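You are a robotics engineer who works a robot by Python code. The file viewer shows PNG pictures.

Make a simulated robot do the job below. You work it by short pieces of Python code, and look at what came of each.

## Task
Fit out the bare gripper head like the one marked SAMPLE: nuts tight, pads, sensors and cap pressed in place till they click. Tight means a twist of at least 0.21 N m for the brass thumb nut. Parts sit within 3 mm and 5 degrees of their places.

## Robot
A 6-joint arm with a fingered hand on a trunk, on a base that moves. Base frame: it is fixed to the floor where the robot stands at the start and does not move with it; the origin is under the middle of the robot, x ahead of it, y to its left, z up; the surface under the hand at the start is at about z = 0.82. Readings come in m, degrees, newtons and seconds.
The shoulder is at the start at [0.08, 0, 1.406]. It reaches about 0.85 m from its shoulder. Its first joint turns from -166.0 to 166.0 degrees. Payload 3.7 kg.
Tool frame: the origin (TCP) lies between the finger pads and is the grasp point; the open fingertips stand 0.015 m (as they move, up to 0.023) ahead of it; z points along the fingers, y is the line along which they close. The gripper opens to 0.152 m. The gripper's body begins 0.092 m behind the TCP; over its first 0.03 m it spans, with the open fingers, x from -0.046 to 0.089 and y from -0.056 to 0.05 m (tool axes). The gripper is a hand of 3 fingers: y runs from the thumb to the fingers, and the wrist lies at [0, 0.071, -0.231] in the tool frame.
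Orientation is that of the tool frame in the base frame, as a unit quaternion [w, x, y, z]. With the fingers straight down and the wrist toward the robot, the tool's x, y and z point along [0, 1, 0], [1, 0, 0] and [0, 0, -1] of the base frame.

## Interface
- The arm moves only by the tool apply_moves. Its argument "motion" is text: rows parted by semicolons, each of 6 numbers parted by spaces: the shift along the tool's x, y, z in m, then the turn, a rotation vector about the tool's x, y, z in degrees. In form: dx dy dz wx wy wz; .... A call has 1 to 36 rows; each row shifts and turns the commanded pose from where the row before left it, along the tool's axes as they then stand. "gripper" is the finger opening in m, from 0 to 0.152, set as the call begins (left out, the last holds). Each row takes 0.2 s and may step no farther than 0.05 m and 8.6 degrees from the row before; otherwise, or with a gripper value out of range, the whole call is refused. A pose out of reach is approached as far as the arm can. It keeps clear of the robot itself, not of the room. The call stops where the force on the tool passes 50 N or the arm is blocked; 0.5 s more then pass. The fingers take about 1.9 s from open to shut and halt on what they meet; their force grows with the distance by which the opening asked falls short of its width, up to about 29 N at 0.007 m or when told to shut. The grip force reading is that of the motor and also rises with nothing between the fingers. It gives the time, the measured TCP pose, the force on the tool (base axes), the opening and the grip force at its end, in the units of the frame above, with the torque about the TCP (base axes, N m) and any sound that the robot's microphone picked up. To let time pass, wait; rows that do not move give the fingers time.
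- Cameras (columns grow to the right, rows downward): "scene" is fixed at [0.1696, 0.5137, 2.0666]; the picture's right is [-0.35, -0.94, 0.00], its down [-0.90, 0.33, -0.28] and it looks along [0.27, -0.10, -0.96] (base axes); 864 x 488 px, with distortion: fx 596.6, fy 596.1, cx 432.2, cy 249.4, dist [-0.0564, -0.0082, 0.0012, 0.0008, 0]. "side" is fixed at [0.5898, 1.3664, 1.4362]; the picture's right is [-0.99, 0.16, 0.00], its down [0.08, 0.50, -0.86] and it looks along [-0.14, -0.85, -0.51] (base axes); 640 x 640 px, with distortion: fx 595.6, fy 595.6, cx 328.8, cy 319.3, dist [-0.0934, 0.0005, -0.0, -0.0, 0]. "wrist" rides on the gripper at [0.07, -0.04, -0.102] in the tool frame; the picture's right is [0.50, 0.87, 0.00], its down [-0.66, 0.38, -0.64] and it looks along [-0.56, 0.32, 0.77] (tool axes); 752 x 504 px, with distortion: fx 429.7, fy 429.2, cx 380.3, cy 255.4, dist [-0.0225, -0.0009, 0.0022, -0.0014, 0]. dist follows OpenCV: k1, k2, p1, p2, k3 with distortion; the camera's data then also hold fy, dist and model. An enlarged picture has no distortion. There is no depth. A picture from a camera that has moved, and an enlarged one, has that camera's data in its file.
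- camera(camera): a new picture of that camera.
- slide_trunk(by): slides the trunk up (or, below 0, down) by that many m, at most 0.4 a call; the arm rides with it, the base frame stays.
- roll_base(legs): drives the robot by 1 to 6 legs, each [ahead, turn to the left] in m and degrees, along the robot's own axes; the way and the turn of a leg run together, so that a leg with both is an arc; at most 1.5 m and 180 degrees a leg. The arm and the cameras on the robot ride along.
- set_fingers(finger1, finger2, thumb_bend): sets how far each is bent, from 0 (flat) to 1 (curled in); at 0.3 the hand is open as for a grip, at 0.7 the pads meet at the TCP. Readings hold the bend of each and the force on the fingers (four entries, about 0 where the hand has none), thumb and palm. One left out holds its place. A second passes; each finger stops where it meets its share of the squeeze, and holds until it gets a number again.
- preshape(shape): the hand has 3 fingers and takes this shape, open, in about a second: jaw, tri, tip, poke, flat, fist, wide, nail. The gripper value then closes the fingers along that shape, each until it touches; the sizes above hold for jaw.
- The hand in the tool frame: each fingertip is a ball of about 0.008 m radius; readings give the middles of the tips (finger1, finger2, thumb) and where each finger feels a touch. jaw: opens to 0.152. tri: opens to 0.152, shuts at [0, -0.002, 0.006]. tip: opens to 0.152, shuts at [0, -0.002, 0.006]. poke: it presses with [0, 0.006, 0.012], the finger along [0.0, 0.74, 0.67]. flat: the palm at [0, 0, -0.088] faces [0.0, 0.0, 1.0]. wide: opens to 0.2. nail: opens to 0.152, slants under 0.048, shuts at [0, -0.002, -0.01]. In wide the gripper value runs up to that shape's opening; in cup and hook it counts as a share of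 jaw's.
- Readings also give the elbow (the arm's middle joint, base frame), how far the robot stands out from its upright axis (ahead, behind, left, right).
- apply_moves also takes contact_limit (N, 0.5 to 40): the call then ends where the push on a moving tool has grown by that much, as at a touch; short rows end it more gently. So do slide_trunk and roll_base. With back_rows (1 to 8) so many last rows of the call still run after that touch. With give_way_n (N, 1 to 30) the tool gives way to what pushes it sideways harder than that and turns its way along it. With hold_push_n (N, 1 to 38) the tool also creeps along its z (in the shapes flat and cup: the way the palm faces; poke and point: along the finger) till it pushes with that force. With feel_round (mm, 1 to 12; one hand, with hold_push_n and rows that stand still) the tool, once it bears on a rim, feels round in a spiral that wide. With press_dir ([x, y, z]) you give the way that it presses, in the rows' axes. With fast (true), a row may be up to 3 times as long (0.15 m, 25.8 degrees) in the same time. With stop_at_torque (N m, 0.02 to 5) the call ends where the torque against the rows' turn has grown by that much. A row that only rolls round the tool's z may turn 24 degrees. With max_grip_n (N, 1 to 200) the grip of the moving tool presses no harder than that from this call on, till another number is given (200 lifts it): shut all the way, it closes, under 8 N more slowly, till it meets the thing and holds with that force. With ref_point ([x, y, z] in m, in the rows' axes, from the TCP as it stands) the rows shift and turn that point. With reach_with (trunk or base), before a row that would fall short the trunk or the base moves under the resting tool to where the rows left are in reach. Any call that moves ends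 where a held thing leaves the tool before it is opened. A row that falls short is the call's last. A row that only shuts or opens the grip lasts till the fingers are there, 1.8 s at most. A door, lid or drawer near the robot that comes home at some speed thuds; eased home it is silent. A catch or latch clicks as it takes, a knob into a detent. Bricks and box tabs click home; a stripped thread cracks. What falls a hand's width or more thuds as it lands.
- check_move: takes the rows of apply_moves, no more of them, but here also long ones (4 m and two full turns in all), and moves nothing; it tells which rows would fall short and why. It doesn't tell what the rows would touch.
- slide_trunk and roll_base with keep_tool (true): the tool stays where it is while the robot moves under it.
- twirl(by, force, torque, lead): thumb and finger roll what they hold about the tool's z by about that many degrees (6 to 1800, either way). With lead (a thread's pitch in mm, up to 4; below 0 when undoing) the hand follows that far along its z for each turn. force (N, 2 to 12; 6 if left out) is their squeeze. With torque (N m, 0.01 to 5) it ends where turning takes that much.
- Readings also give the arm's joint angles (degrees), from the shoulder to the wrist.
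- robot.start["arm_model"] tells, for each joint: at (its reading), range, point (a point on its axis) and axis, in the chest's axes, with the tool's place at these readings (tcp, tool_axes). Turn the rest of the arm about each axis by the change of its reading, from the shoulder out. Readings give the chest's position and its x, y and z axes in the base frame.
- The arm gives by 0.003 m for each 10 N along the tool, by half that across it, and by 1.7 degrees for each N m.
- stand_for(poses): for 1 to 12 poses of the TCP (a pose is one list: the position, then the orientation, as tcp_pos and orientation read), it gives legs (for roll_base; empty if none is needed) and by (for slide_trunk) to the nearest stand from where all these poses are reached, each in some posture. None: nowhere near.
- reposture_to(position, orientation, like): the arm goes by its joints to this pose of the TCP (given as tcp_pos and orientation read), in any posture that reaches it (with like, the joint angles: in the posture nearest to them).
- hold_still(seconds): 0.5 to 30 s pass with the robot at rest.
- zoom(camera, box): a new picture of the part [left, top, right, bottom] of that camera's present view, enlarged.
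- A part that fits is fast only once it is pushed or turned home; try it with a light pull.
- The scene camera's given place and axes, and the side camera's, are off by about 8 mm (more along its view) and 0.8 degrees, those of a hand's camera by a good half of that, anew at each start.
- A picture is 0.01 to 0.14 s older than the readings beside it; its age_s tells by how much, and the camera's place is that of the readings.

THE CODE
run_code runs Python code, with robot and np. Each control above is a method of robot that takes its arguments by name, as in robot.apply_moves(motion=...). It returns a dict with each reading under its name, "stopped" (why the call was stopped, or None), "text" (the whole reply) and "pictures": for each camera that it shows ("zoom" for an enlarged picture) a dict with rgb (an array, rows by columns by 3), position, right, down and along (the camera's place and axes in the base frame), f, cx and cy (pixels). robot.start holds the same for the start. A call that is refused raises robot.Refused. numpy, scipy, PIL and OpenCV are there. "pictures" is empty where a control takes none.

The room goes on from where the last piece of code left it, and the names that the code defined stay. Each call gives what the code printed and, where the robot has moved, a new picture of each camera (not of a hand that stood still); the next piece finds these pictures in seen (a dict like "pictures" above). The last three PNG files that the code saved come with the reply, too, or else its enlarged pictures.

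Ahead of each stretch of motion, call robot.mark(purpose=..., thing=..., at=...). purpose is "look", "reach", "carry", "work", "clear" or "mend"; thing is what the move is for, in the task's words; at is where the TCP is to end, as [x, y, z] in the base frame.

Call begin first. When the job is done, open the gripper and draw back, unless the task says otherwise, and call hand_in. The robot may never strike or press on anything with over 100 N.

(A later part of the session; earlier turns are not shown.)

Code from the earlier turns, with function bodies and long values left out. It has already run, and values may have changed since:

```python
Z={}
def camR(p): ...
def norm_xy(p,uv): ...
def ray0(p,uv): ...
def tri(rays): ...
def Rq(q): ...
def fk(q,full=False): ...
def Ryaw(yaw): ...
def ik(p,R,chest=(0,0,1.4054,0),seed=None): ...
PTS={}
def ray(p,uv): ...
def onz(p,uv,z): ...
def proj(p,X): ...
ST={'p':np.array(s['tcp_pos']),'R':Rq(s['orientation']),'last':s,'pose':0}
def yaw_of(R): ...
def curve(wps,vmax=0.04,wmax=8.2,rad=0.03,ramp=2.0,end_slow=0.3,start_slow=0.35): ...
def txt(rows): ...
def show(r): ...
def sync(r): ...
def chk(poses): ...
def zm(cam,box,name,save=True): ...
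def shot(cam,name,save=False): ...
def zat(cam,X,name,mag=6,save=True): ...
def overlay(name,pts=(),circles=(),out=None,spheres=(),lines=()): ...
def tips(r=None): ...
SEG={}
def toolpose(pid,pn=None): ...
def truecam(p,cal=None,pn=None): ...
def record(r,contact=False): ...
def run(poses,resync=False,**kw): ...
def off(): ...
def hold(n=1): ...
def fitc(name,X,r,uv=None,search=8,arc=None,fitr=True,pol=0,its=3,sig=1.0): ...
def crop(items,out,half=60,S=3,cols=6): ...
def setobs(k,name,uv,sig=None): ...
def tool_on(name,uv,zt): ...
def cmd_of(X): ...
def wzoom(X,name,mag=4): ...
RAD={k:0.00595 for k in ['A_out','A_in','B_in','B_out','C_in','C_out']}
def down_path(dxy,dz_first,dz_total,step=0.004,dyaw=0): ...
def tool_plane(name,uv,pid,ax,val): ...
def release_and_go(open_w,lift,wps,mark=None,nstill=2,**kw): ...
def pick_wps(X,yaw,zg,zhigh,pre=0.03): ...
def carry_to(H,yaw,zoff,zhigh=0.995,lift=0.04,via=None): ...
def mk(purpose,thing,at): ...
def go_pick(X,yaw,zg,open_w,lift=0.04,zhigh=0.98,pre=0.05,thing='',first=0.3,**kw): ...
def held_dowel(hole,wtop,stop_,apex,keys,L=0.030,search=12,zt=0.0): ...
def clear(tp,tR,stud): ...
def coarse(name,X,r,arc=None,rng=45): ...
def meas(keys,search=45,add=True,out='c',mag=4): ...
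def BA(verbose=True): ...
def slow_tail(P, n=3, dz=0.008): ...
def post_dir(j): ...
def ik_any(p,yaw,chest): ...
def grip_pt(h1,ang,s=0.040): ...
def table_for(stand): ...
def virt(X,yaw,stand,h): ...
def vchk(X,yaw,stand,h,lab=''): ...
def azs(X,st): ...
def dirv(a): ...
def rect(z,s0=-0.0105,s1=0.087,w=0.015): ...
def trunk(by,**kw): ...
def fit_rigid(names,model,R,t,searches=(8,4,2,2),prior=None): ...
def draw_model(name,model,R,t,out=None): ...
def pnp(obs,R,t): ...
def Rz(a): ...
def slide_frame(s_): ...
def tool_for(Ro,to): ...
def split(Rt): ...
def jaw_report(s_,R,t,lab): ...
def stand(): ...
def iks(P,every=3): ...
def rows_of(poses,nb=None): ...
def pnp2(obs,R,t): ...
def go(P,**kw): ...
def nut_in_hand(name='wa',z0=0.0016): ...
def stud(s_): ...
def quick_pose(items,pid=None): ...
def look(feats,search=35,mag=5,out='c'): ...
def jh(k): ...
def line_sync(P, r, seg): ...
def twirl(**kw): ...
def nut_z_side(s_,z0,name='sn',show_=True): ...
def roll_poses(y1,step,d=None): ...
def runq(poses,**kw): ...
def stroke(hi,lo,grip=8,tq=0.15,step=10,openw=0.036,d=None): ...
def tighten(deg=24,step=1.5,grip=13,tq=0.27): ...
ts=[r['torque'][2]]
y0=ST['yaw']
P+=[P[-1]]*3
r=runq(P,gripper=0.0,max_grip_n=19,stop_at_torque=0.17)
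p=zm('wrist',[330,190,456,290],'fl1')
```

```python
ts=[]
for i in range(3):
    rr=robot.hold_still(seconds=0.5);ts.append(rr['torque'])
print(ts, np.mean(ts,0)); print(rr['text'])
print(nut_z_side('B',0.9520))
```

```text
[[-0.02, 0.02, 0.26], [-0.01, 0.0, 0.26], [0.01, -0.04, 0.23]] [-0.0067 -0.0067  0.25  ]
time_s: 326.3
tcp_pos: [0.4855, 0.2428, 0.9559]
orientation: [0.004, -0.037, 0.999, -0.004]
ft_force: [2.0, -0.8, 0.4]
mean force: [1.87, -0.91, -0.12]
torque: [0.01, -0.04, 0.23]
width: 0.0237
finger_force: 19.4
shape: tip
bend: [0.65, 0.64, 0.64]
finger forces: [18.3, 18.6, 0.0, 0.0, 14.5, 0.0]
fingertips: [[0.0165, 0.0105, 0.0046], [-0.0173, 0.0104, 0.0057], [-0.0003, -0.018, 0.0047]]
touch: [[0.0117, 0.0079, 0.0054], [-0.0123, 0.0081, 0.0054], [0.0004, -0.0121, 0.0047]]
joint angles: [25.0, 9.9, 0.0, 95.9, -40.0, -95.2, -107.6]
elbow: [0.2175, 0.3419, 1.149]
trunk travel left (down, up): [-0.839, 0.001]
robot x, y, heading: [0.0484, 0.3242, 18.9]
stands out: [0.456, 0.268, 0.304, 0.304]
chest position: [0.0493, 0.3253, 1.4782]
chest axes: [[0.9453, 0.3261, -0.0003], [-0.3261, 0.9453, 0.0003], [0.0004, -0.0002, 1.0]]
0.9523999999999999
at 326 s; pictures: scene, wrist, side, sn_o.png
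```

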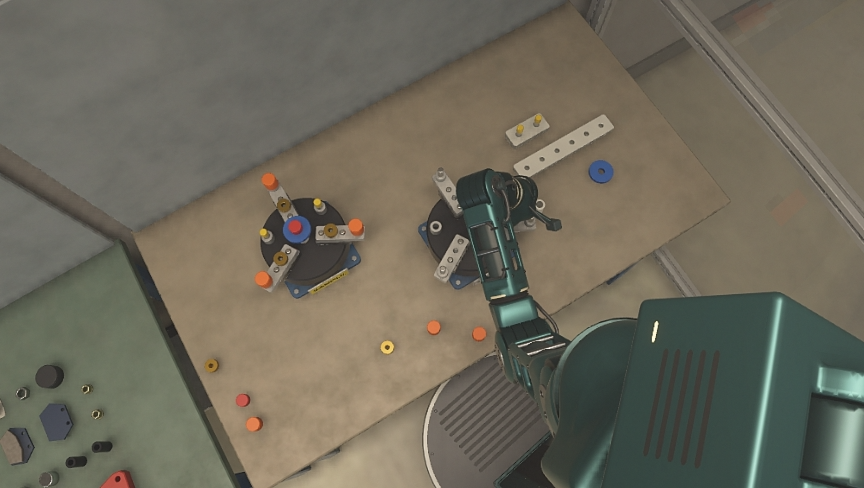

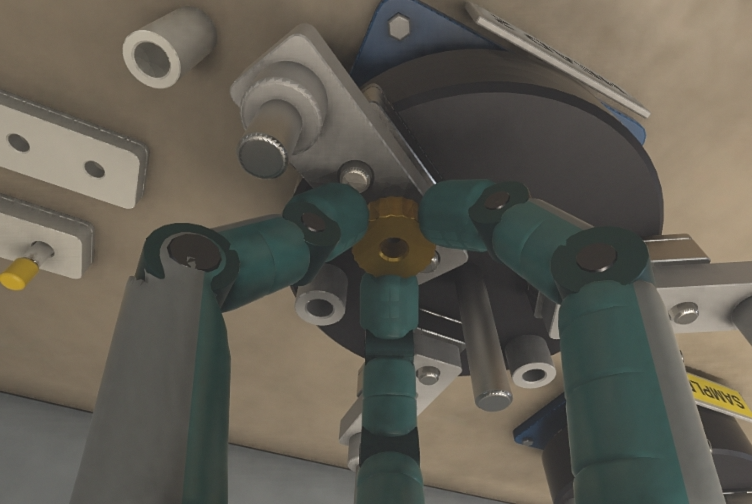

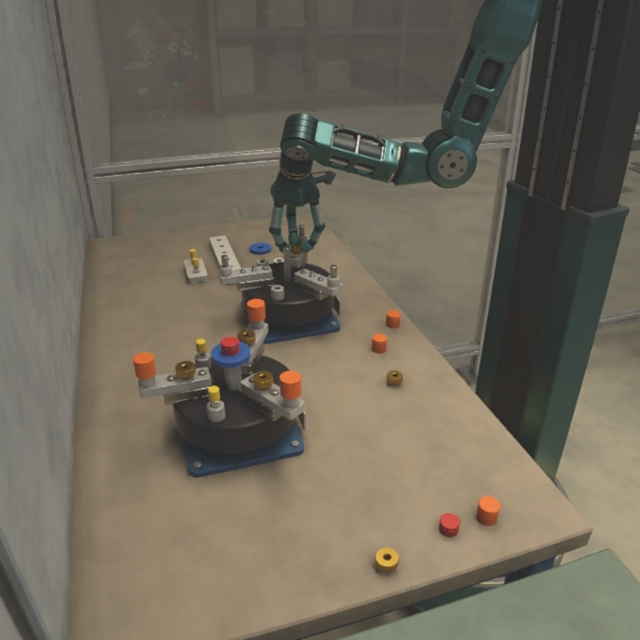

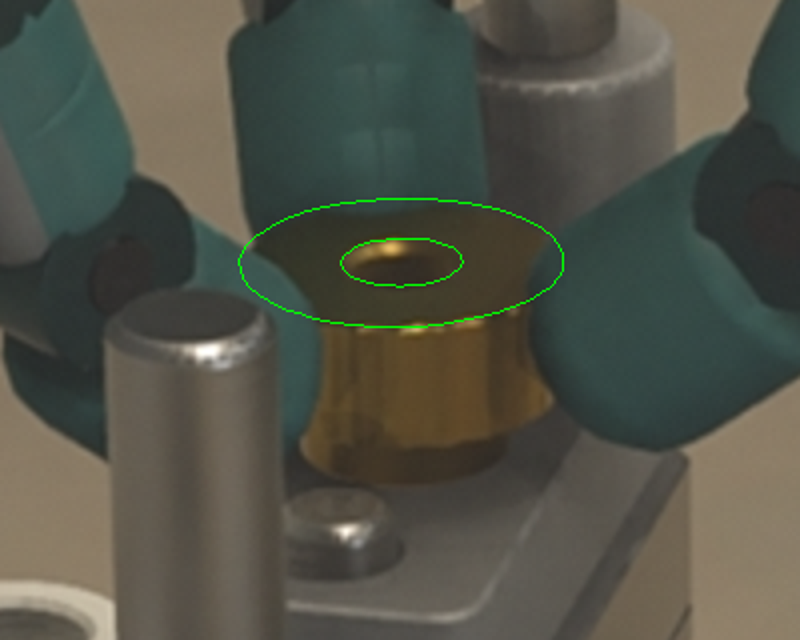

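```python
y0=ST['yaw']
P=hold(2)+[(ST['p'].copy(),y0-1.25*(i+1)) for i in range(4)];P+=[P[-1]]*2
r=runq(P,gripper=0.0,max_grip_n=24,stop_at_torque=0.13)
p=zm('wrist',[330,190,456,290],'fl2')
print(PTS['nut2'],stud('C'),SEG)
```

```text
t=329.2 d=[ 0.6  0.  -0.6] yaw=89.4 F=[-1.0, -3.3, -0.1] Tz=0.33 w=0.0239 ff=[24.4, 23.1, 20.3]  
[0.3491 0.5551 0.8363] [0.4659 0.3563 0.9447] {0: array([-0.0003, -0.001 ,  0.0006]), 1: array([ 0.0004, -0.0003, -0.0009]), 2: array([ 0.0005, -0.0003, -0.    ]), 3: array([ 0.0013, -0.0002,  0.0005]), 4: array([0., 0., 0.])}
at 329 s; pictures: scene, wrist, side, fl2.png
```

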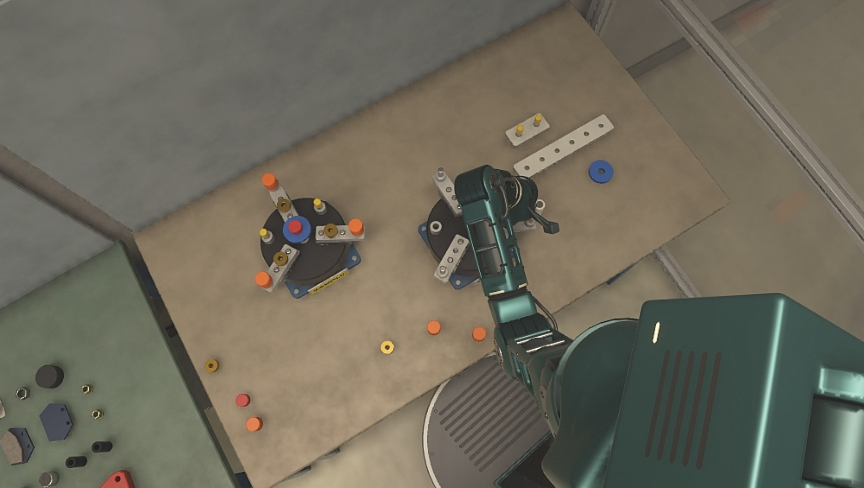

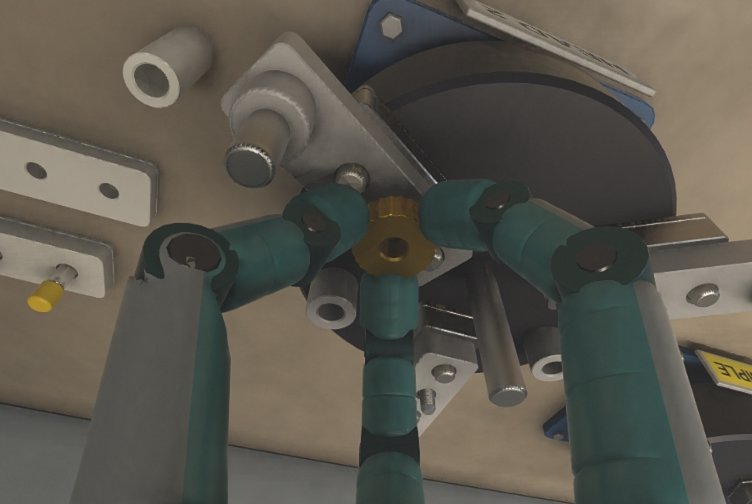

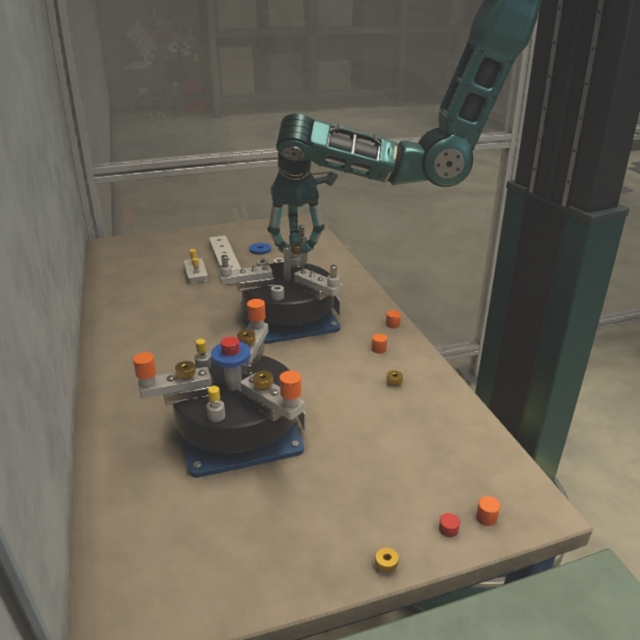

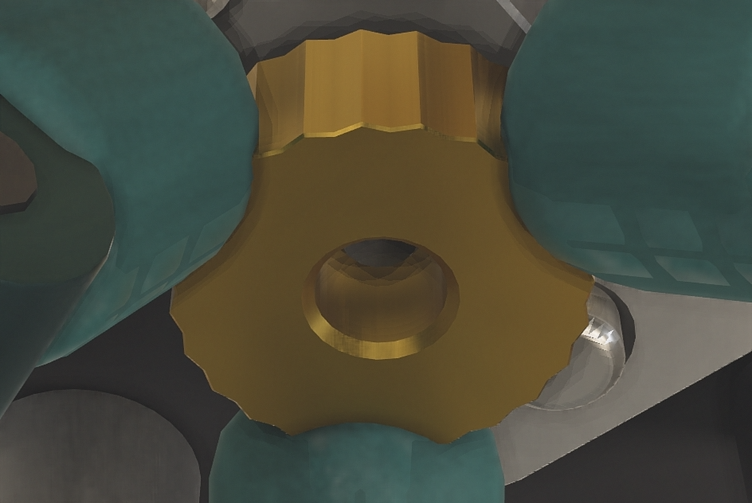

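```python
n2=PTS['nut2'].copy()
hv=cmd_of(n2+[0,0,0.034])
p0=ST['p'].copy()
P=hold(3)+slow_tail(curve([(np.r_[p0[:2],1.012],ST['yaw']+12,0.018),(np.r_[0.385,0.47,1.012],122,0.05),(np.r_[hv[:2],0.93],130,0.04),(hv,130)],vmax=0.036))
print(len(P));chk(P);iks(P)
mk('reach','brass thumb nut 2',hv)
```

```text
22
22 rows; every row is in reach
fingertips at the last pose, as now bent (base frame): [[0.331, 0.551, 0.862], [0.357, 0.573, 0.862], [0.361, 0.541, 0.862]]
[0.4851 0.2429 0.9562] 88.7 [  24.9   11.6    0.    93.9  -40.4  -98.9 -103.5] 0.0
[0.4851 0.2429 0.9681] 91.2 [  25.    11.4    0.    96.8  -40.3  -99.3 -107.2] 0.0
[0.464  0.2907 1.012 ] 105.2 [  17.6    7.     0.   112.6  -40.1 -104.2 -119.4] 0.0
[0.423  0.3838 1.012 ] 113.9 [  -0.8    1.6    0.   119.3  -43.3 -110.8 -113.8] 0.0
[0.3957 0.4457 1.0104] 119.7 [ -14.4    0.8    0.   119.9  -45.1 -115.  -108.4] 0.89
[0.3829 0.4753 1.0003] 122.5 [ -20.6    0.5    0.   117.7  -44.8 -115.  -104. ] 2.67
[0.3531 0.5456 0.9343] 129.1 [ -34.5    2.1    0.   101.3  -41.3 -109.5  -87.8] 0.0
[0.3491 0.5551 0.8783] 130.0 [ -36.2    2.9    0.    88.2  -39.1 -100.5  -78.9] 0.0
[0.3491 0.5551 0.8703] 130.0 [-36.2   3.1   0.   86.2 -38.9 -99.1 -77.8] 0.0
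at 329 s; pictures: scene, wrist, side
```

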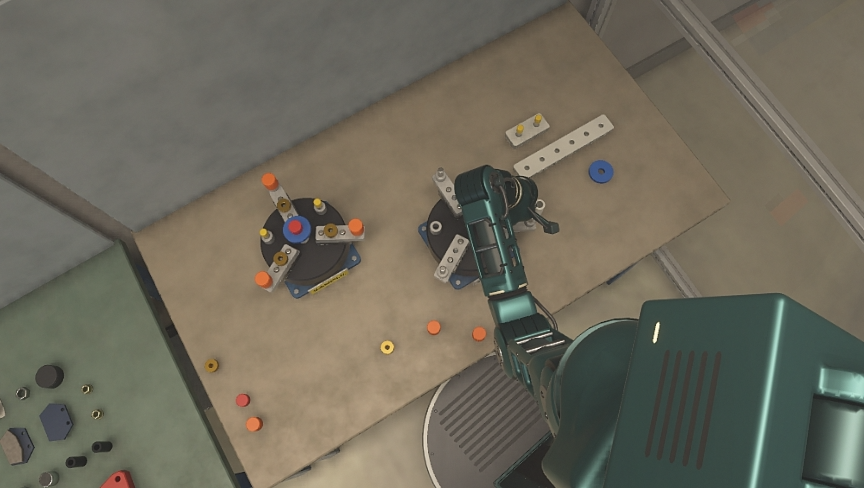

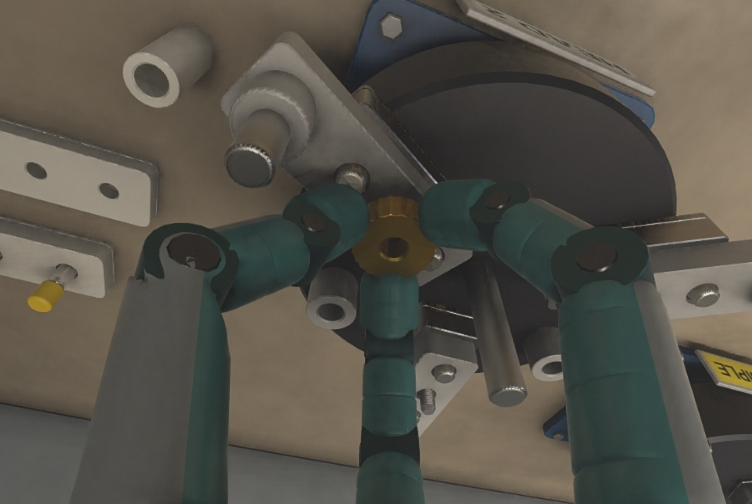

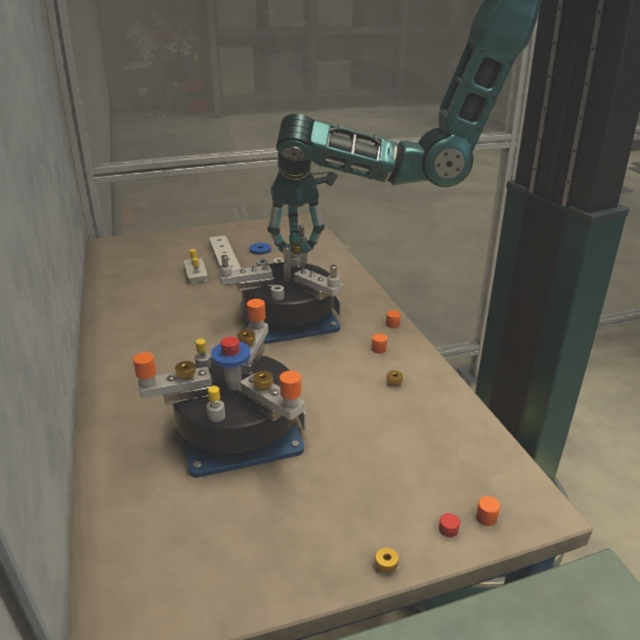

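```python
P=hold(3)+slow_tail(curve([(np.r_[p0[:2],1.008],ST['yaw']+14,0.016),(np.r_[0.39,0.47,1.005],138,0.05),(np.r_[hv[:2],0.92],142,0.04),(hv,142)],vmax=0.036))
print(len(P));chk(P);iks(P)
r=go(P,gripper=0.036)
res=meas(['nut2','pad2'],mag=5)
BA(False);print(PTS['nut2'],toolpose(ST['pose'])[0]-ST['p'],SEG)
```

```text
22
22 rows; every row is in reach
fingertips at the last pose, as now bent (base frame): [[0.332, 0.547, 0.862], [0.353, 0.573, 0.862], [0.363, 0.543, 0.862]]
[0.4851 0.2429 0.9562] 88.7 [  24.9   11.6    0.    93.9  -40.4  -98.9 -103.5] 0.0
[0.4851 0.2429 0.9662] 91.4 [  25.    11.3    0.    96.5  -40.2  -98.9 -107. ] 0.0
[0.4679 0.2839 1.0075] 109.1 [  19.1    6.6    0.   112.1  -38.1 -100.5 -122.5] 0.0
[0.4286 0.3777 1.0062] 123.7 [   1.1   -0.1    0.   120.   -39.5 -103.3 -121. ] 0.0
[0.3894 0.47   0.9961] 137.0 [ -19.    -2.     0.   119.7  -41.2 -105.6 -114.8] 0.0
[0.3559 0.541  0.9323] 141.3 [ -34.    -0.8    0.   104.2  -40.9 -101.3  -97.5] 0.0
[0.3491 0.5551 0.8783] 142.0 [-36.6   0.4   0.   91.1 -40.  -93.5 -88.1] 0.0
[0.3491 0.5551 0.8703] 142.0 [-36.6   0.6   0.   89.2 -39.9 -92.1 -87. ] 0.0
t=334.9 pos=[0.3494 0.5532 0.8662] d_cmd=[ 0.2809 -1.9441 -4.083 ] yaw=141.95 tilt=[ 0.51 -0.52] F=[0.5, -0.4, 0.7] T=[0.02, -0.02, 0.02] w=0.0367 gf=0.0 ff=[0.1, 0.0, 0.0, 0.1, 0.0, 0.0] q=[-36.8, 0.7, 0.0, 87.9, -40.5, -91.6, -86.1] h=1.4782 stop=None
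   >> ["joints allow a turn about the tool's z of: [40.0, -70.0]"]
nut2 d [-1.49  3.74  0.  ] dia 10.65 rms 0.16 in 1.0
Traceback (most recent call last):
  File "code93", line 4, in <module>
    res=meas(['nut2','pad2'],mag=5)
  File "code36", line 24, in meas
    uv=coarse(n,PTS[k],RAD[k],arc,search)
                       ~~~^^^
KeyError: 'pad2'
at 335 s; pictures: scene, wrist, side, 512_zoom.png, 513_zoom.png
```

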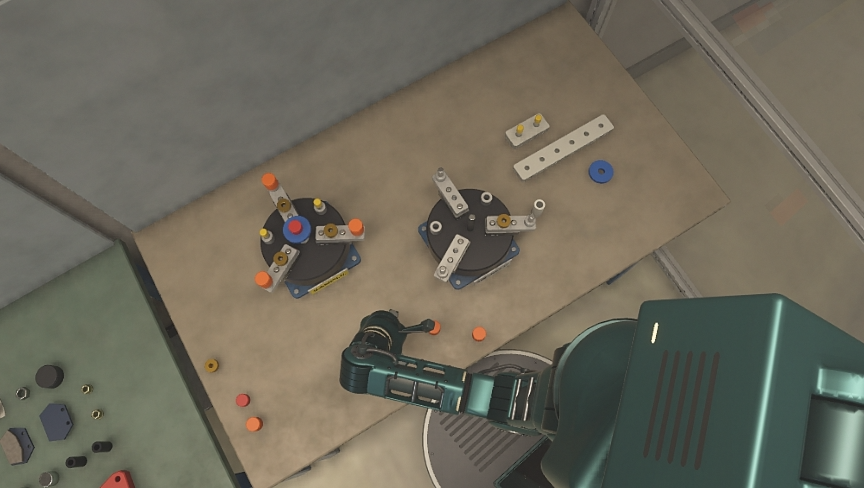

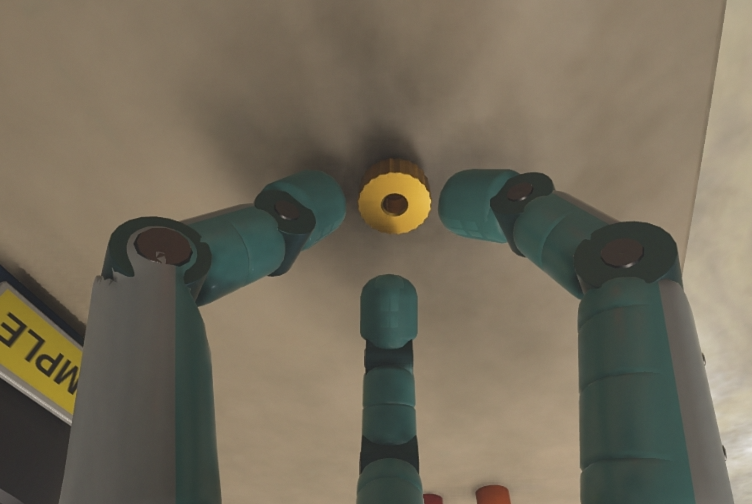

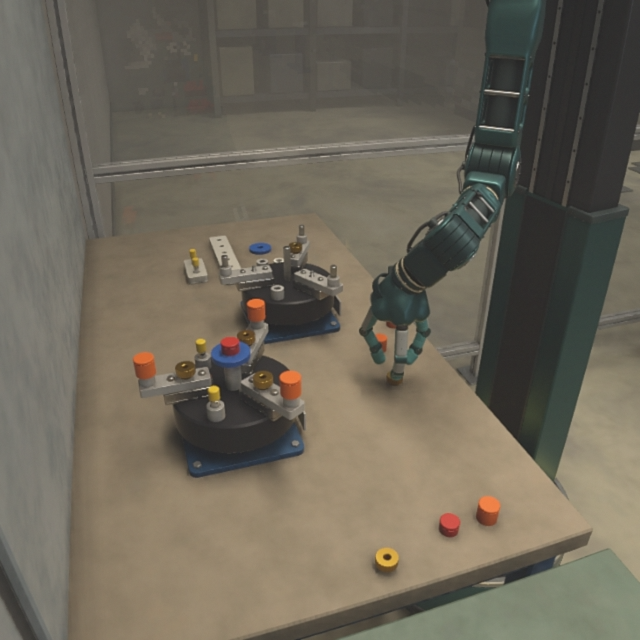

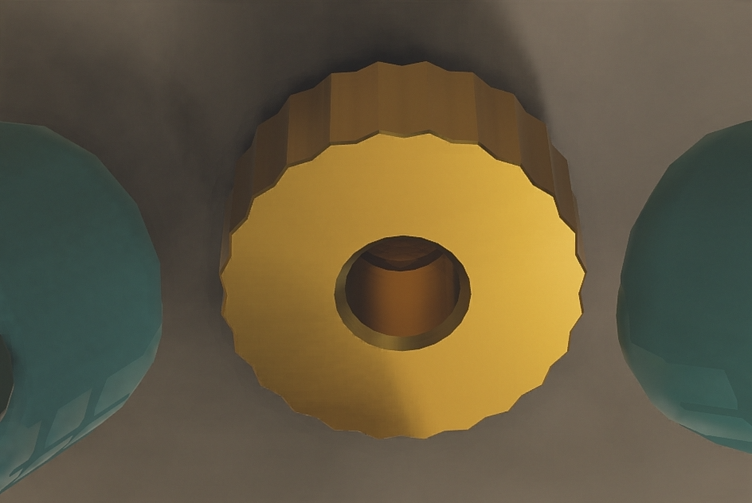

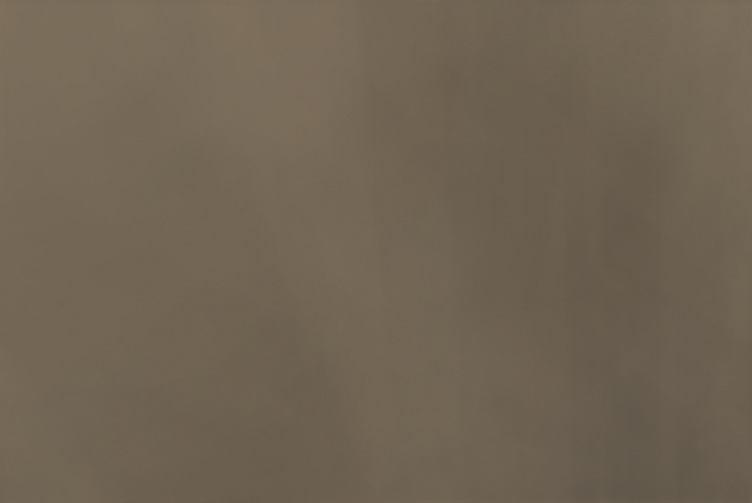

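```python
def rel_circle(name,X0,rr,search=60):
    """centre of a level circle of known radius, from one wrist zoom; returned relative to the TCP, base axes (hand as commanded)"""
    pid=Z[name]['pose'];tp,tR=toolpose(pid)
    uv=coarse(name,X0,rr,None,search);X,r_,uv,e,fr=fitc(name,X0,rr,uv=uv,search=3)
    o,_=truecam(Z[name]);X2=o+(X-o)*rr/r_
    print(name,'rel (size)',((X2-tp)*1000).round(2),'dia',round(r_*2000,2),'rms',round(e,2),'in',round(fr,2))
    return X2-tp,o-tp
nm=f"w{ST['pose']}_nut2"
d,o=rel_circle(nm,PTS['nut2'],0.00513)
rp=np.array(r['tcp_pos']);print('reading-based nut',rp+d,'map',PTS['nut2'])
for h in (0.8363,0.8367):
    dz=h-rp[2];print(h,(o+(d-o)*(dz-o[2])/(d-o)[2])*1000)
BA(False);tp,tR=toolpose(ST['pose']);print(PTS['nut2'],(tp-ST['p'])*1000,(PTS['nut2']-tp)*1000,SEG)
```

```text
w109_nut2 rel (size) [ -1.76   0.38 -28.9 ] dia 10.65 rms 0.17 in 1.0
reading-based nut [0.3476 0.5536 0.8373] map [0.3491 0.5551 0.8363]
0.8363 [ -1.7042   1.0413 -29.9   ]
0.8367 [ -1.7251   0.778  -29.5   ]
[0.3489 0.5552 0.8362] [ 1.2939 -1.4908 -3.2119] [ -1.4891   1.5144 -30.8339] {0: array([-0.0003, -0.001 ,  0.0006]), 1: array([ 0.0004, -0.0003, -0.0009]), 2: array([ 0.0005, -0.0003, -0.    ]), 3: array([ 0.0012, -0.0002,  0.0005]), 4: array([ 0.0009, -0.001 , -0.0023])}
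at 335 s; pictures: none, as the robot has not moved
```

```python
SEG[4]=np.zeros(3)
P=down_path([-0.0015,0.0004],0.015,0.0268,step=0.005)
mk('reach','brass thumb nut 2',[0.3482,0.5545,0.839])
r=run(P,gripper=0.042,contact_limit=4)
zm('wrist',[300,180,488,306],'wa',False)
tp,tR=toolpose(ST['pose'])
d,o=rel_circle('wa',tp+[0,0,-0.002],0.00513)
```

```text
t=336.6 pos=[0.3491 0.5529 0.8407] d_cmd=[ 1.4809 -2.6441 -2.783 ] yaw=141.95 tilt=[ 0.45 -0.67] F=[0.7, 0.7, 0.2] T=[-0.01, -0.01, 0.01] w=0.0427 gf=0.1 ff=[0.1, 0.1, 0.1, 0.0, 0.1, 0.1] q=[-37.2, 1.4, 0.0, 81.1, -40.6, -87.2, -82.0] h=1.4782 stop=None
   >> ["joints allow a turn about the tool's z of: [70.0, -70.0]"]
wa rel (size) [ 0.81  0.22 -2.51] dia 10.21 rms 0.14 in 1.0
at 337 s; pictures: scene, wrist, side, 516_zoom.png
```

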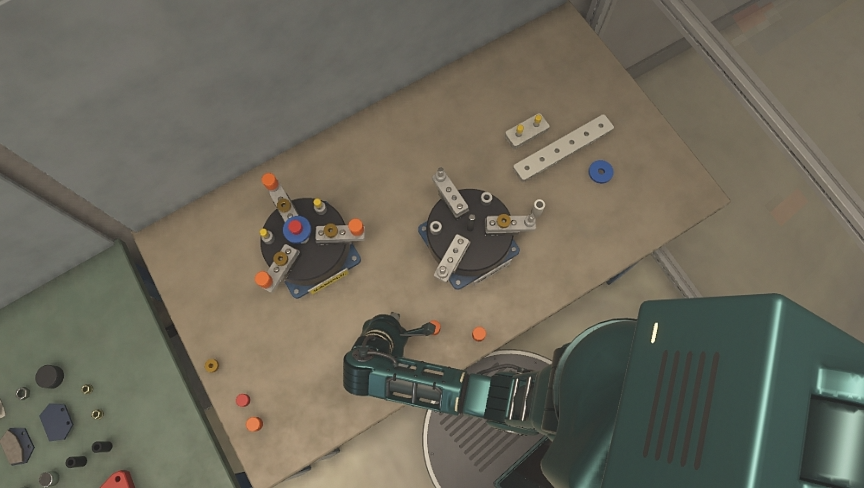

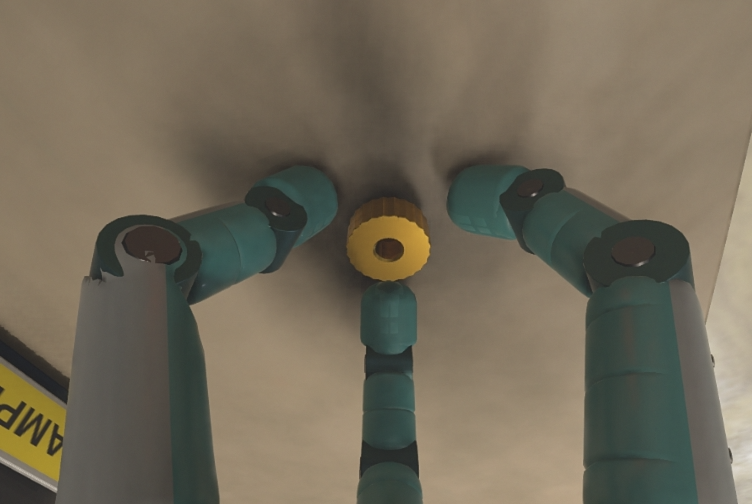

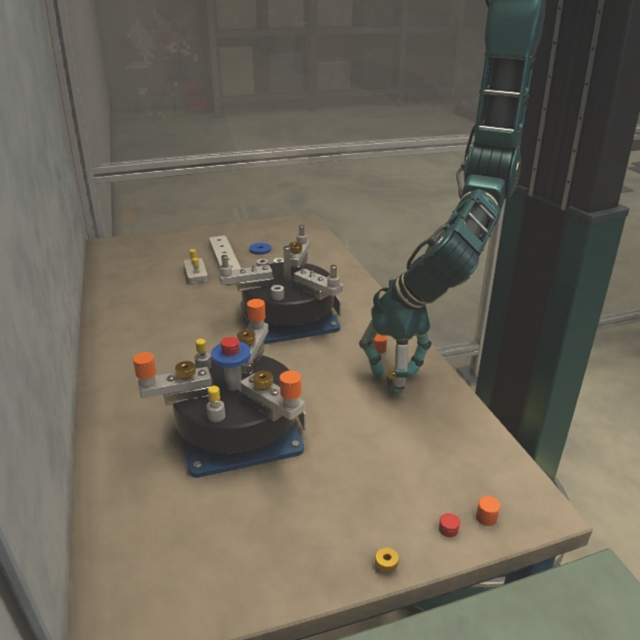

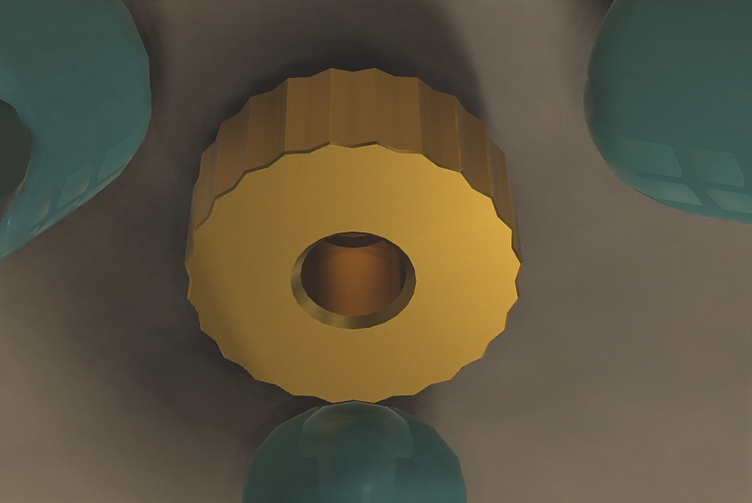

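```python
p0=ST['p'].copy();dd=np.array([0.0007,0.0002,-0.0005])
P=[(p0+dd*min(1,(i+1)/2),ST['yaw']) for i in range(6)]
r=run(P,gripper=0.0,max_grip_n=14)
zm('wrist',[300,180,488,306],'wa',False);X,tp,tR=nut_in_hand()
sc=stud('C');hv=sc+[0,0,0.025]
p0=ST['p'].copy()
P=slow_tail(curve([(np.r_[p0[:2],0.91],142,0.04),(np.r_[0.385,0.495,1.003],142,0.04),(np.r_[hv[:2],1.003],130,0.015),(hv,130)],vmax=0.034),n=4,dz=0.01)
print(len(P));chk(P);iks(P)
```

```text
t=338.6 pos=[0.3478 0.555  0.8391] d_cmd=[-0.5191 -0.7441 -3.883 ] yaw=141.95 tilt=[ 0.51 -0.52] F=[0.2, -0.9, 0.1] T=[0.03, -0.02, 0.01] w=0.0245 gf=9.6 ff=[7.9, 8.5, 0.2, 0.1, 8.1, 0.0] q=[-37.1, 1.6, 0.0, 80.9, -40.6, -87.1, -82.0] h=1.4782 stop=None
   >> ['mean force: [0.4, 0.25, -0.09]', 'touch: [[0.0112, 0.0071, 0.0062], [-0.0124, 0.0069, 0.0059], [0.0001, -0.0138, 0.0065]]', "joints allow a turn about the tool's z of: [70.0, -70.0]"]
hole [ 0.3888 -0.5035  2.0505] dia 10.216968814609777 0.23212475608420122 1.0
16
16 rows; every row is in reach
fingertips at the last pose, as now bent (base frame): [[0.447, 0.353, 0.963], [0.473, 0.375, 0.963], [0.478, 0.341, 0.963]]
[0.3483 0.5557 0.8546] 142.0 [-36.8   0.9   0.   85.3 -39.9 -89.5 -84.7] 0.0
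[0.3596 0.537  0.9386] 142.0 [ -32.8   -1.1    0.   105.8  -40.9 -101.2  -99.7] 0.0
[0.3971 0.4742 1.0018] 140.1 [ -18.5   -0.9    0.   119.9  -40.3 -104.4 -118.2] 0.0
[0.4473 0.3882 1.003 ] 132.8 [   1.2    1.3    0.   117.6  -36.   -97.6 -126.8] 0.0
[0.4659 0.3563 0.9761] 130.0 [   7.8    2.     0.   110.7  -34.3  -90.5 -126. ] 0.0
[0.4659 0.3563 0.9697] 130.0 [   7.8    1.7    0.   109.5  -34.3  -89.4 -125.2] 0.0
at 339 s; pictures: scene, wrist, side, 519_zoom.png
```

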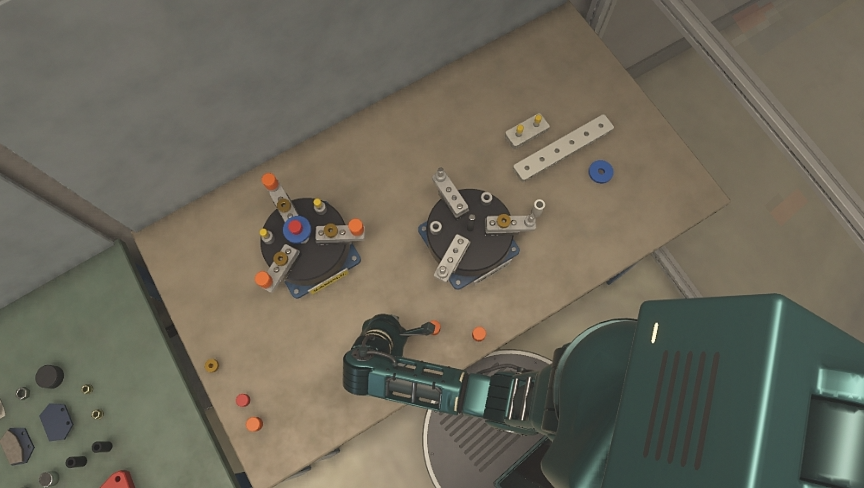

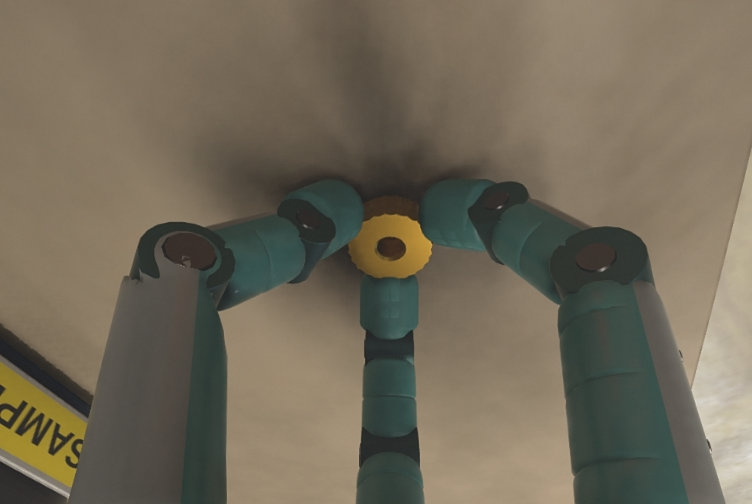

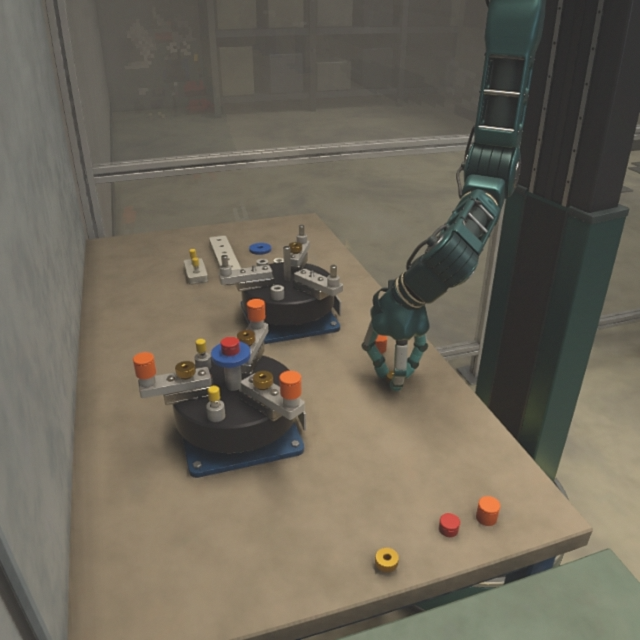

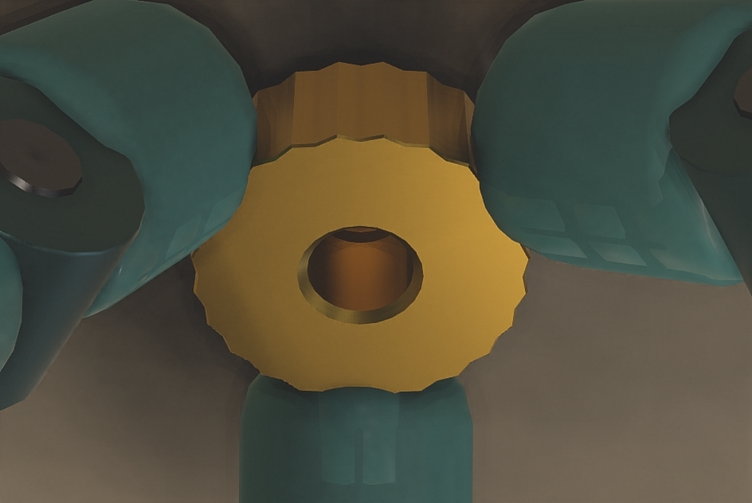

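```python
hv=sc+[0,0,0.027]
P=slow_tail(curve([(np.r_[p0[:2],0.91],142,0.04),(np.r_[0.385,0.495,1.007],142,0.04),(np.r_[hv[:2],1.007],130,0.015),(hv,130)],vmax=0.034),n=4,dz=0.01)
mk('carry','brass thumb nut 2',hv)
r=go(P)
zm('wrist',[300,180,488,306],'wa',False);X,tp,tR=nut_in_hand()
print([k for k in PTS]); print(RAD)
```

```text
t=342.0 pos=[0.4656 0.3573 0.9722] d_cmd=[-0.2649  0.9994  0.5487] yaw=130.35 tilt=[ 0.41 -0.46] F=[-0.2, 0.7, -0.6] T=[0.02, -0.01, -0.05] w=0.0256 gf=9.9 ff=[8.3, 9.3, 0.0, 0.0, 9.0, 0.1] q=[7.4, 1.3, 0.0, 110.2, -34.8, -89.3, -125.2] h=1.4782 stop=None
   >> ['touch: [[0.0113, 0.0072, 0.0047], [-0.0131, 0.0082, 0.0066], [0.0002, -0.0129, 0.0048]]', "joints allow a turn about the tool's z of: [40.0, -40.0]"]
hole [-0.373   0.1287  2.7303] dia 10.152723434295565 0.22492143052344904 0.9083333333333333
['A_out', 'A_in', 'A_stud', 'B_in', 'B_out', 'B_stud', 'C_in', 'C_out', 'C_stud', 'S1', 'S2', 'post', 'spacer', 'disc', 'bolt', 'd1', 'd2', 'd3', 'd4', 'd5', 'd6', 'sen1', 'sen2', 'nut1', 'nut2', 'nut3', 'pad1', 'pad2', 'pad3', 'cap', 'j2_pin', 'j2_h1', 'j2_h2', 'j3_pin', 'j3_h1', 'j3_h2', 'j3_h3', 'sm_cap', 'sm_padA', 'sm_padB', 'sm_padC', 'sm_nutA', 'sm_nutB', 'sm_nutC', 'sm_sen1', 'sm_sen2', 'sm_dAo', 'sm_dAi', 'sm_dCo', 'f1', 'th', 'r1', 'r6', 'j1_pin', 'j1_h1', 'j1_h2', 'j1_h3', 'r2', 'mid1', 'h4', 'h5', 'h10', 'h15', 'h20', 'h26', 'h32']
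{'A_out': 0.00595, 'A_in': 0.00595, 'B_in': 0.00595, 'B_out': 0.00595, 'C_in': 0.00595, 'C_out': 0.00595, 'S1': 0.0116, 'S2': 0.0116, 'nut1': 0.00513, 'nut2': 0.00513, 'nut3': 0.00513, 'post': 0.0058, 'j1_h1': 0.0063, 'j1_h2': 0.0057, 'j1_h3': 0.0063, 'j2_h1': 0.0063, 'j2_h2': 0.0057, 'j2_h3': 0.0063, 'j3_h1': 0.0063, 'j3_h2': 0.0057, 'j3_h3': 0.0063, 'spacer': 0.0083, 'r6': 0.0062, 'pad1': 0.0118, 'A_stud': 0.0024, 'B_stud': 0.0024, 'C_stud': 0.0024}
at 342 s; pictures: scene, wrist, side, 524_zoom.png
```

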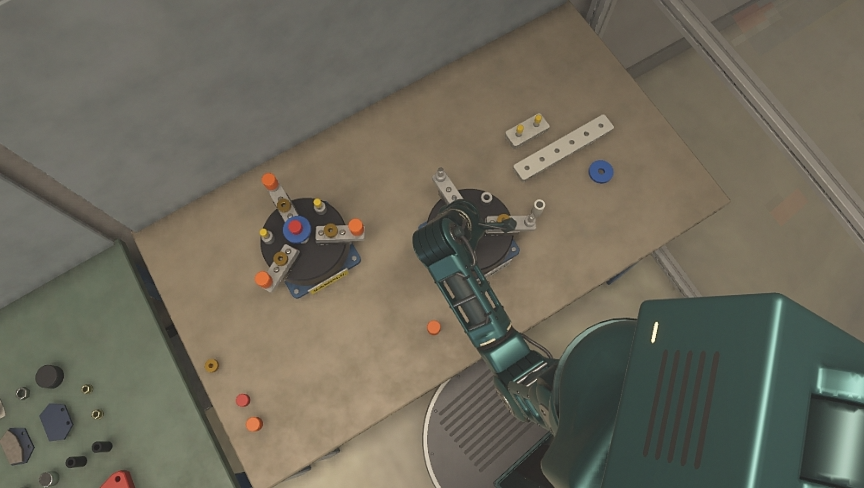

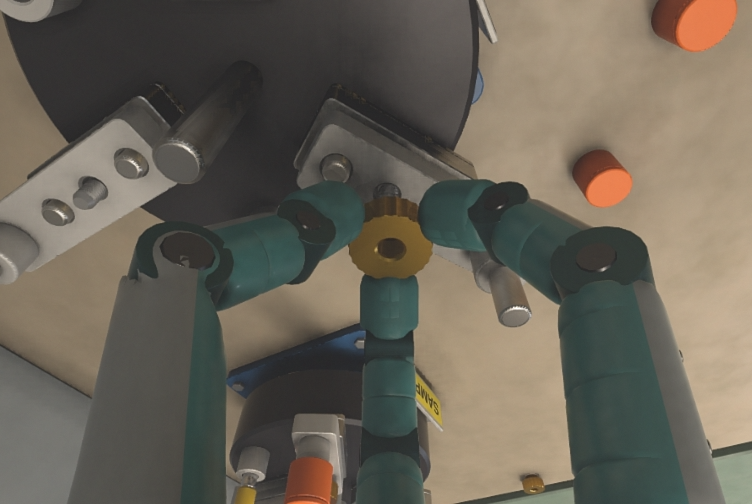

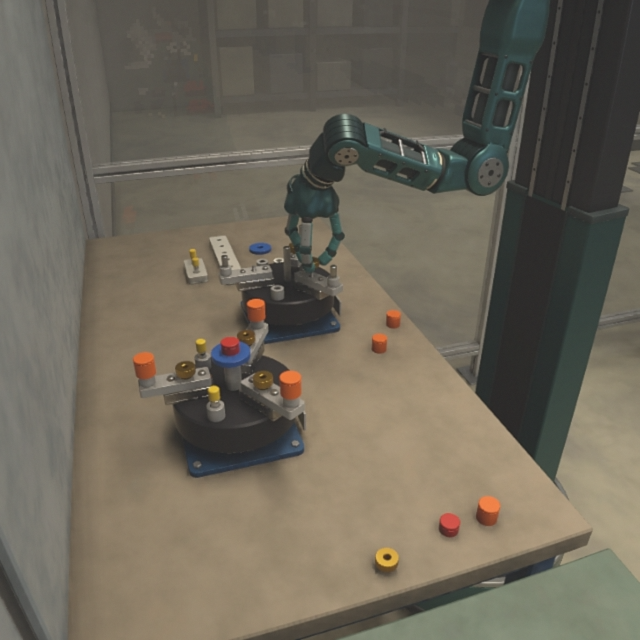

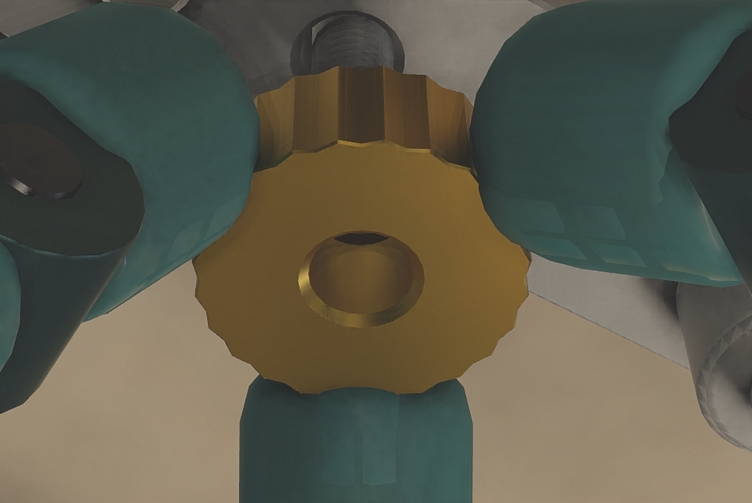

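```python
tp,tR=look([('post',PTS['post'],0.00573,None,0.3),('stA',stud('A'),0.0027,None,0.4),('Cin',jh('C_in'),0.00628,[(170,10)],0.3),('Cst',jh('C_stud'),0.0057,[(170,10)],0.3),('Ain',jh('A_in'),0.00628,[(170,10)],0.5)])
def nut_fixed(name='wa',z0=0.002):
    pid=Z[name]['pose'];tp,tR=toolpose(pid);X0=tp+tR@np.array([0,0,z0])
    uv=coarse(name,X0,0.00515,None,45);X,rr,uv,e,fr=fitc(name,X0,0.00513,uv=uv,search=3,fitr=False)
    print('hole(tool)',(tR.T@(X-tp)*1000).round(2),round(fr,2));return X
X=nut_fixed();Xb=X+tR[:,2]*0.0167
print('nut bottom - stud top',(Xb-sc)*1000)
```

```text
post d [ 0.17 -0.49  0.  ] dia 11.44 in 0.73
stA d [-0.33 -0.73  0.  ] dia 5.31 in 0.93
Cin d [1.23 0.32 0.  ] dia 12.56 in 1.0
Cst d [1.27 0.61 0.  ] dia 11.4 in 0.82
Ain d [-0.02 -1.16  0.  ] dia 12.56 in 0.97
dev [-1.25 -0.1   0.27] [-0.36 -0.23  0.32] res [-0.6  0.5 -0.4  0.4  0.7 -1.1  0.2 -1.4  0.8  1.4]
hole(tool) [ 0.12 -0.21  2.  ] 0.89
nut bottom - stud top [-1.1345 -0.4653  8.5691]
at 342 s; pictures: c.png
```

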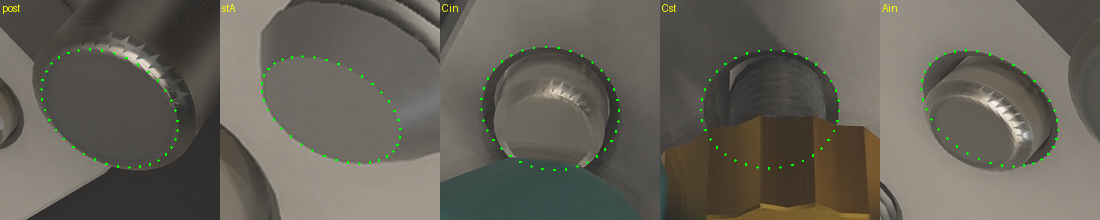

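```python
seg=ST['seg']
P=down_path([0.001,0.00045],0.006,0.0165,step=0.0022)
mk('carry','brass thumb nut 2',np.r_[sc[:2],0.958])
r=run(P,contact_limit=3.5)
if r['stopped']: line_sync(P,r,seg);record(r)
zm('wrist',[300,180,488,306],'wa',False)
tp,tR=look([('post',PTS['post'],0.00573,None,0.3),('stA',stud('A'),0.0027,None,0.4),('Ain',jh('A_in'),0.00628,[(170,10)],0.5),('Aout',jh('A_out'),0.00628,[(170,10)],0.5)])
X=nut_fixed();print(tp,X,(X-sc)*1000)
```

```text
t=343.9 pos=[0.4658 0.3557 0.9619] d_cmd=[-1.0649 -1.0506  6.7487] yaw=130.24 tilt=[ 0.3 -0.5] F=[-0.7, -0.9, -4.1] T=[-0.02, 0.03, 0.0] w=0.0247 gf=12.5 ff=[10.5, 10.7, 0.1, 0.0, 10.3, 0.0] q=[7.4, 1.2, 0.0, 108.0, -34.9, -87.5, -124.0] h=1.4781 stop=stopped in row 7: the force on the tool changed by as much as was asked; the commanded pose now lies on the row's line, as far along as the tool got
   >> ['touch: [[0.0117, 0.0072, 0.005], [-0.0113, 0.008, 0.0059], [0.0, -0.0132, 0.005]]', "joints allow a turn about the tool's z of: [40.0, -40.0]", "stopped in row 7: the force on the tool changed by as much as was asked; the commanded pose now lies on the row's line, as far along as the tool got"]
post d [1.25 0.85 0.  ] dia 11.53 in 0.82
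stA d [1.43 0.83 0.  ] dia 5.38 in 0.94
Ain d [1.39 0.21 0.  ] dia 12.56 in 1.0
Aout d [1.47 0.17 0.  ] dia 12.56 in 1.0
dev [-1.12 -0.71 -0.52] [-0.11 -0.08  0.16] res [-0.4 -0.4 -0.3 -0.6  0.8  0.6  0.8  0.4]
hole(tool) [ 1.05 -0.53  2.  ] 0.96
[0.4657 0.356  0.9614] [0.4653 0.355  0.9594] [-0.5774 -1.3487 14.7271]
at 344 s; pictures: scene, wrist, side, c.png
```

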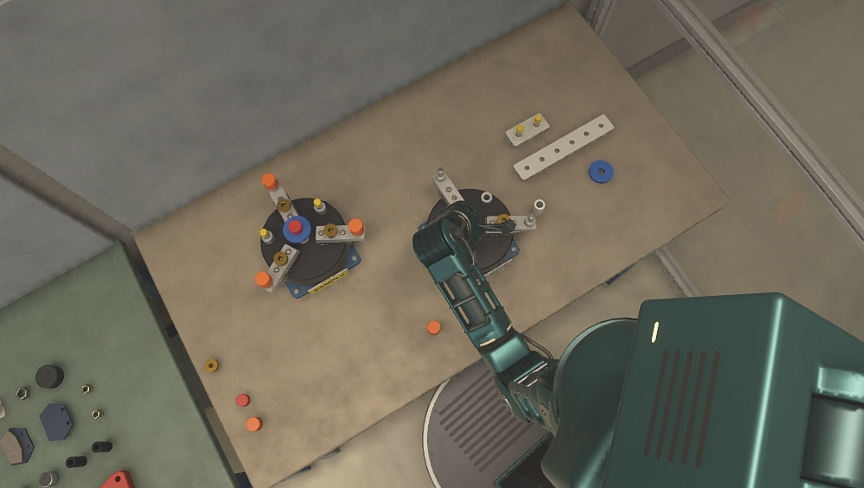

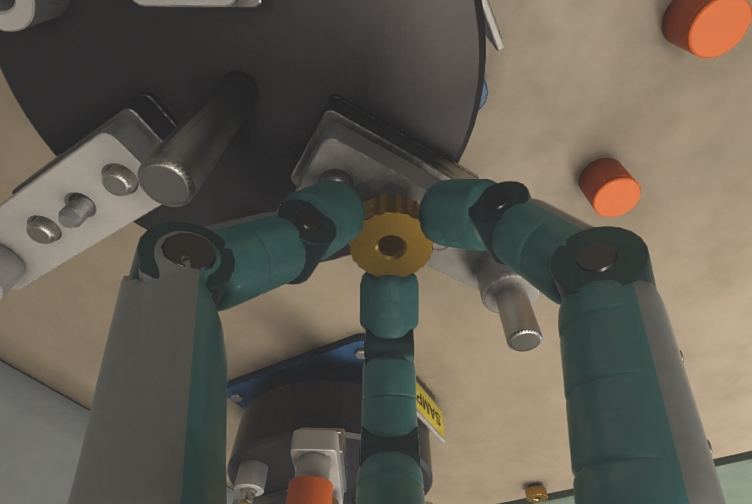

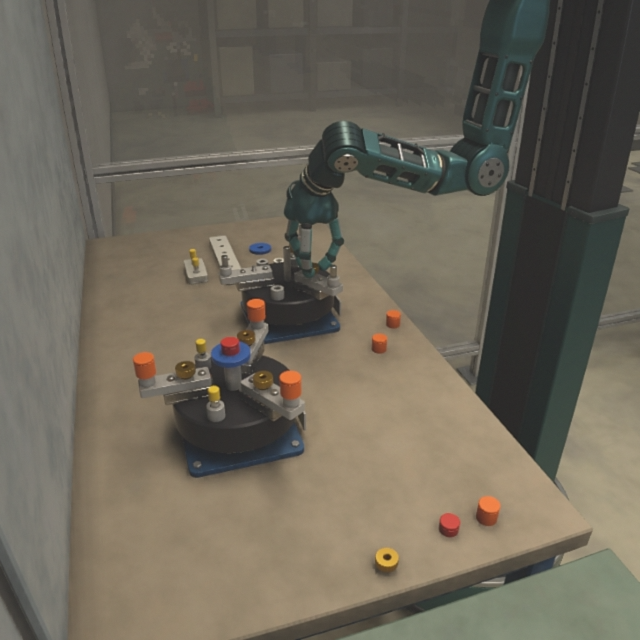

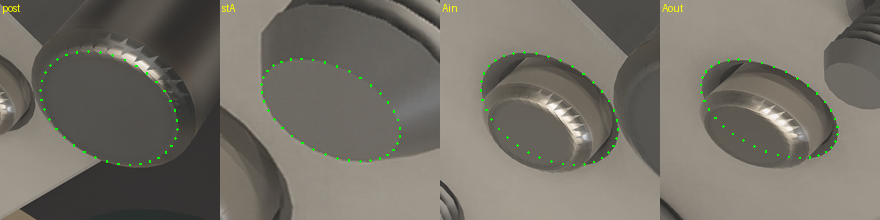

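```python
X,tp,tR=nut_in_hand(z0=0.003);print(X,tp)
o,_=truecam(Z['wa']);X1=nut_fixed();dv=X1-o
# height at which the line of sight passes over the stud
t=((sc-o)[:2]@dv[:2])/(dv[:2]@dv[:2]);print('over stud',o+t*dv,sc)
print(nut_z_side('C',0.958))
```

```text
hole [ 0.425  -0.0989  2.9638] dia 10.263458015996413 0.13655933536053758 1.0
[0.4655 0.3557 0.9584] [0.4657 0.356  0.9614]
hole(tool) [ 1.05 -0.53  2.  ] 0.96
over stud [0.4657 0.3563 0.9576] [0.4659 0.3563 0.9447]
0.95695
at 344 s; pictures: sn_o.png
```

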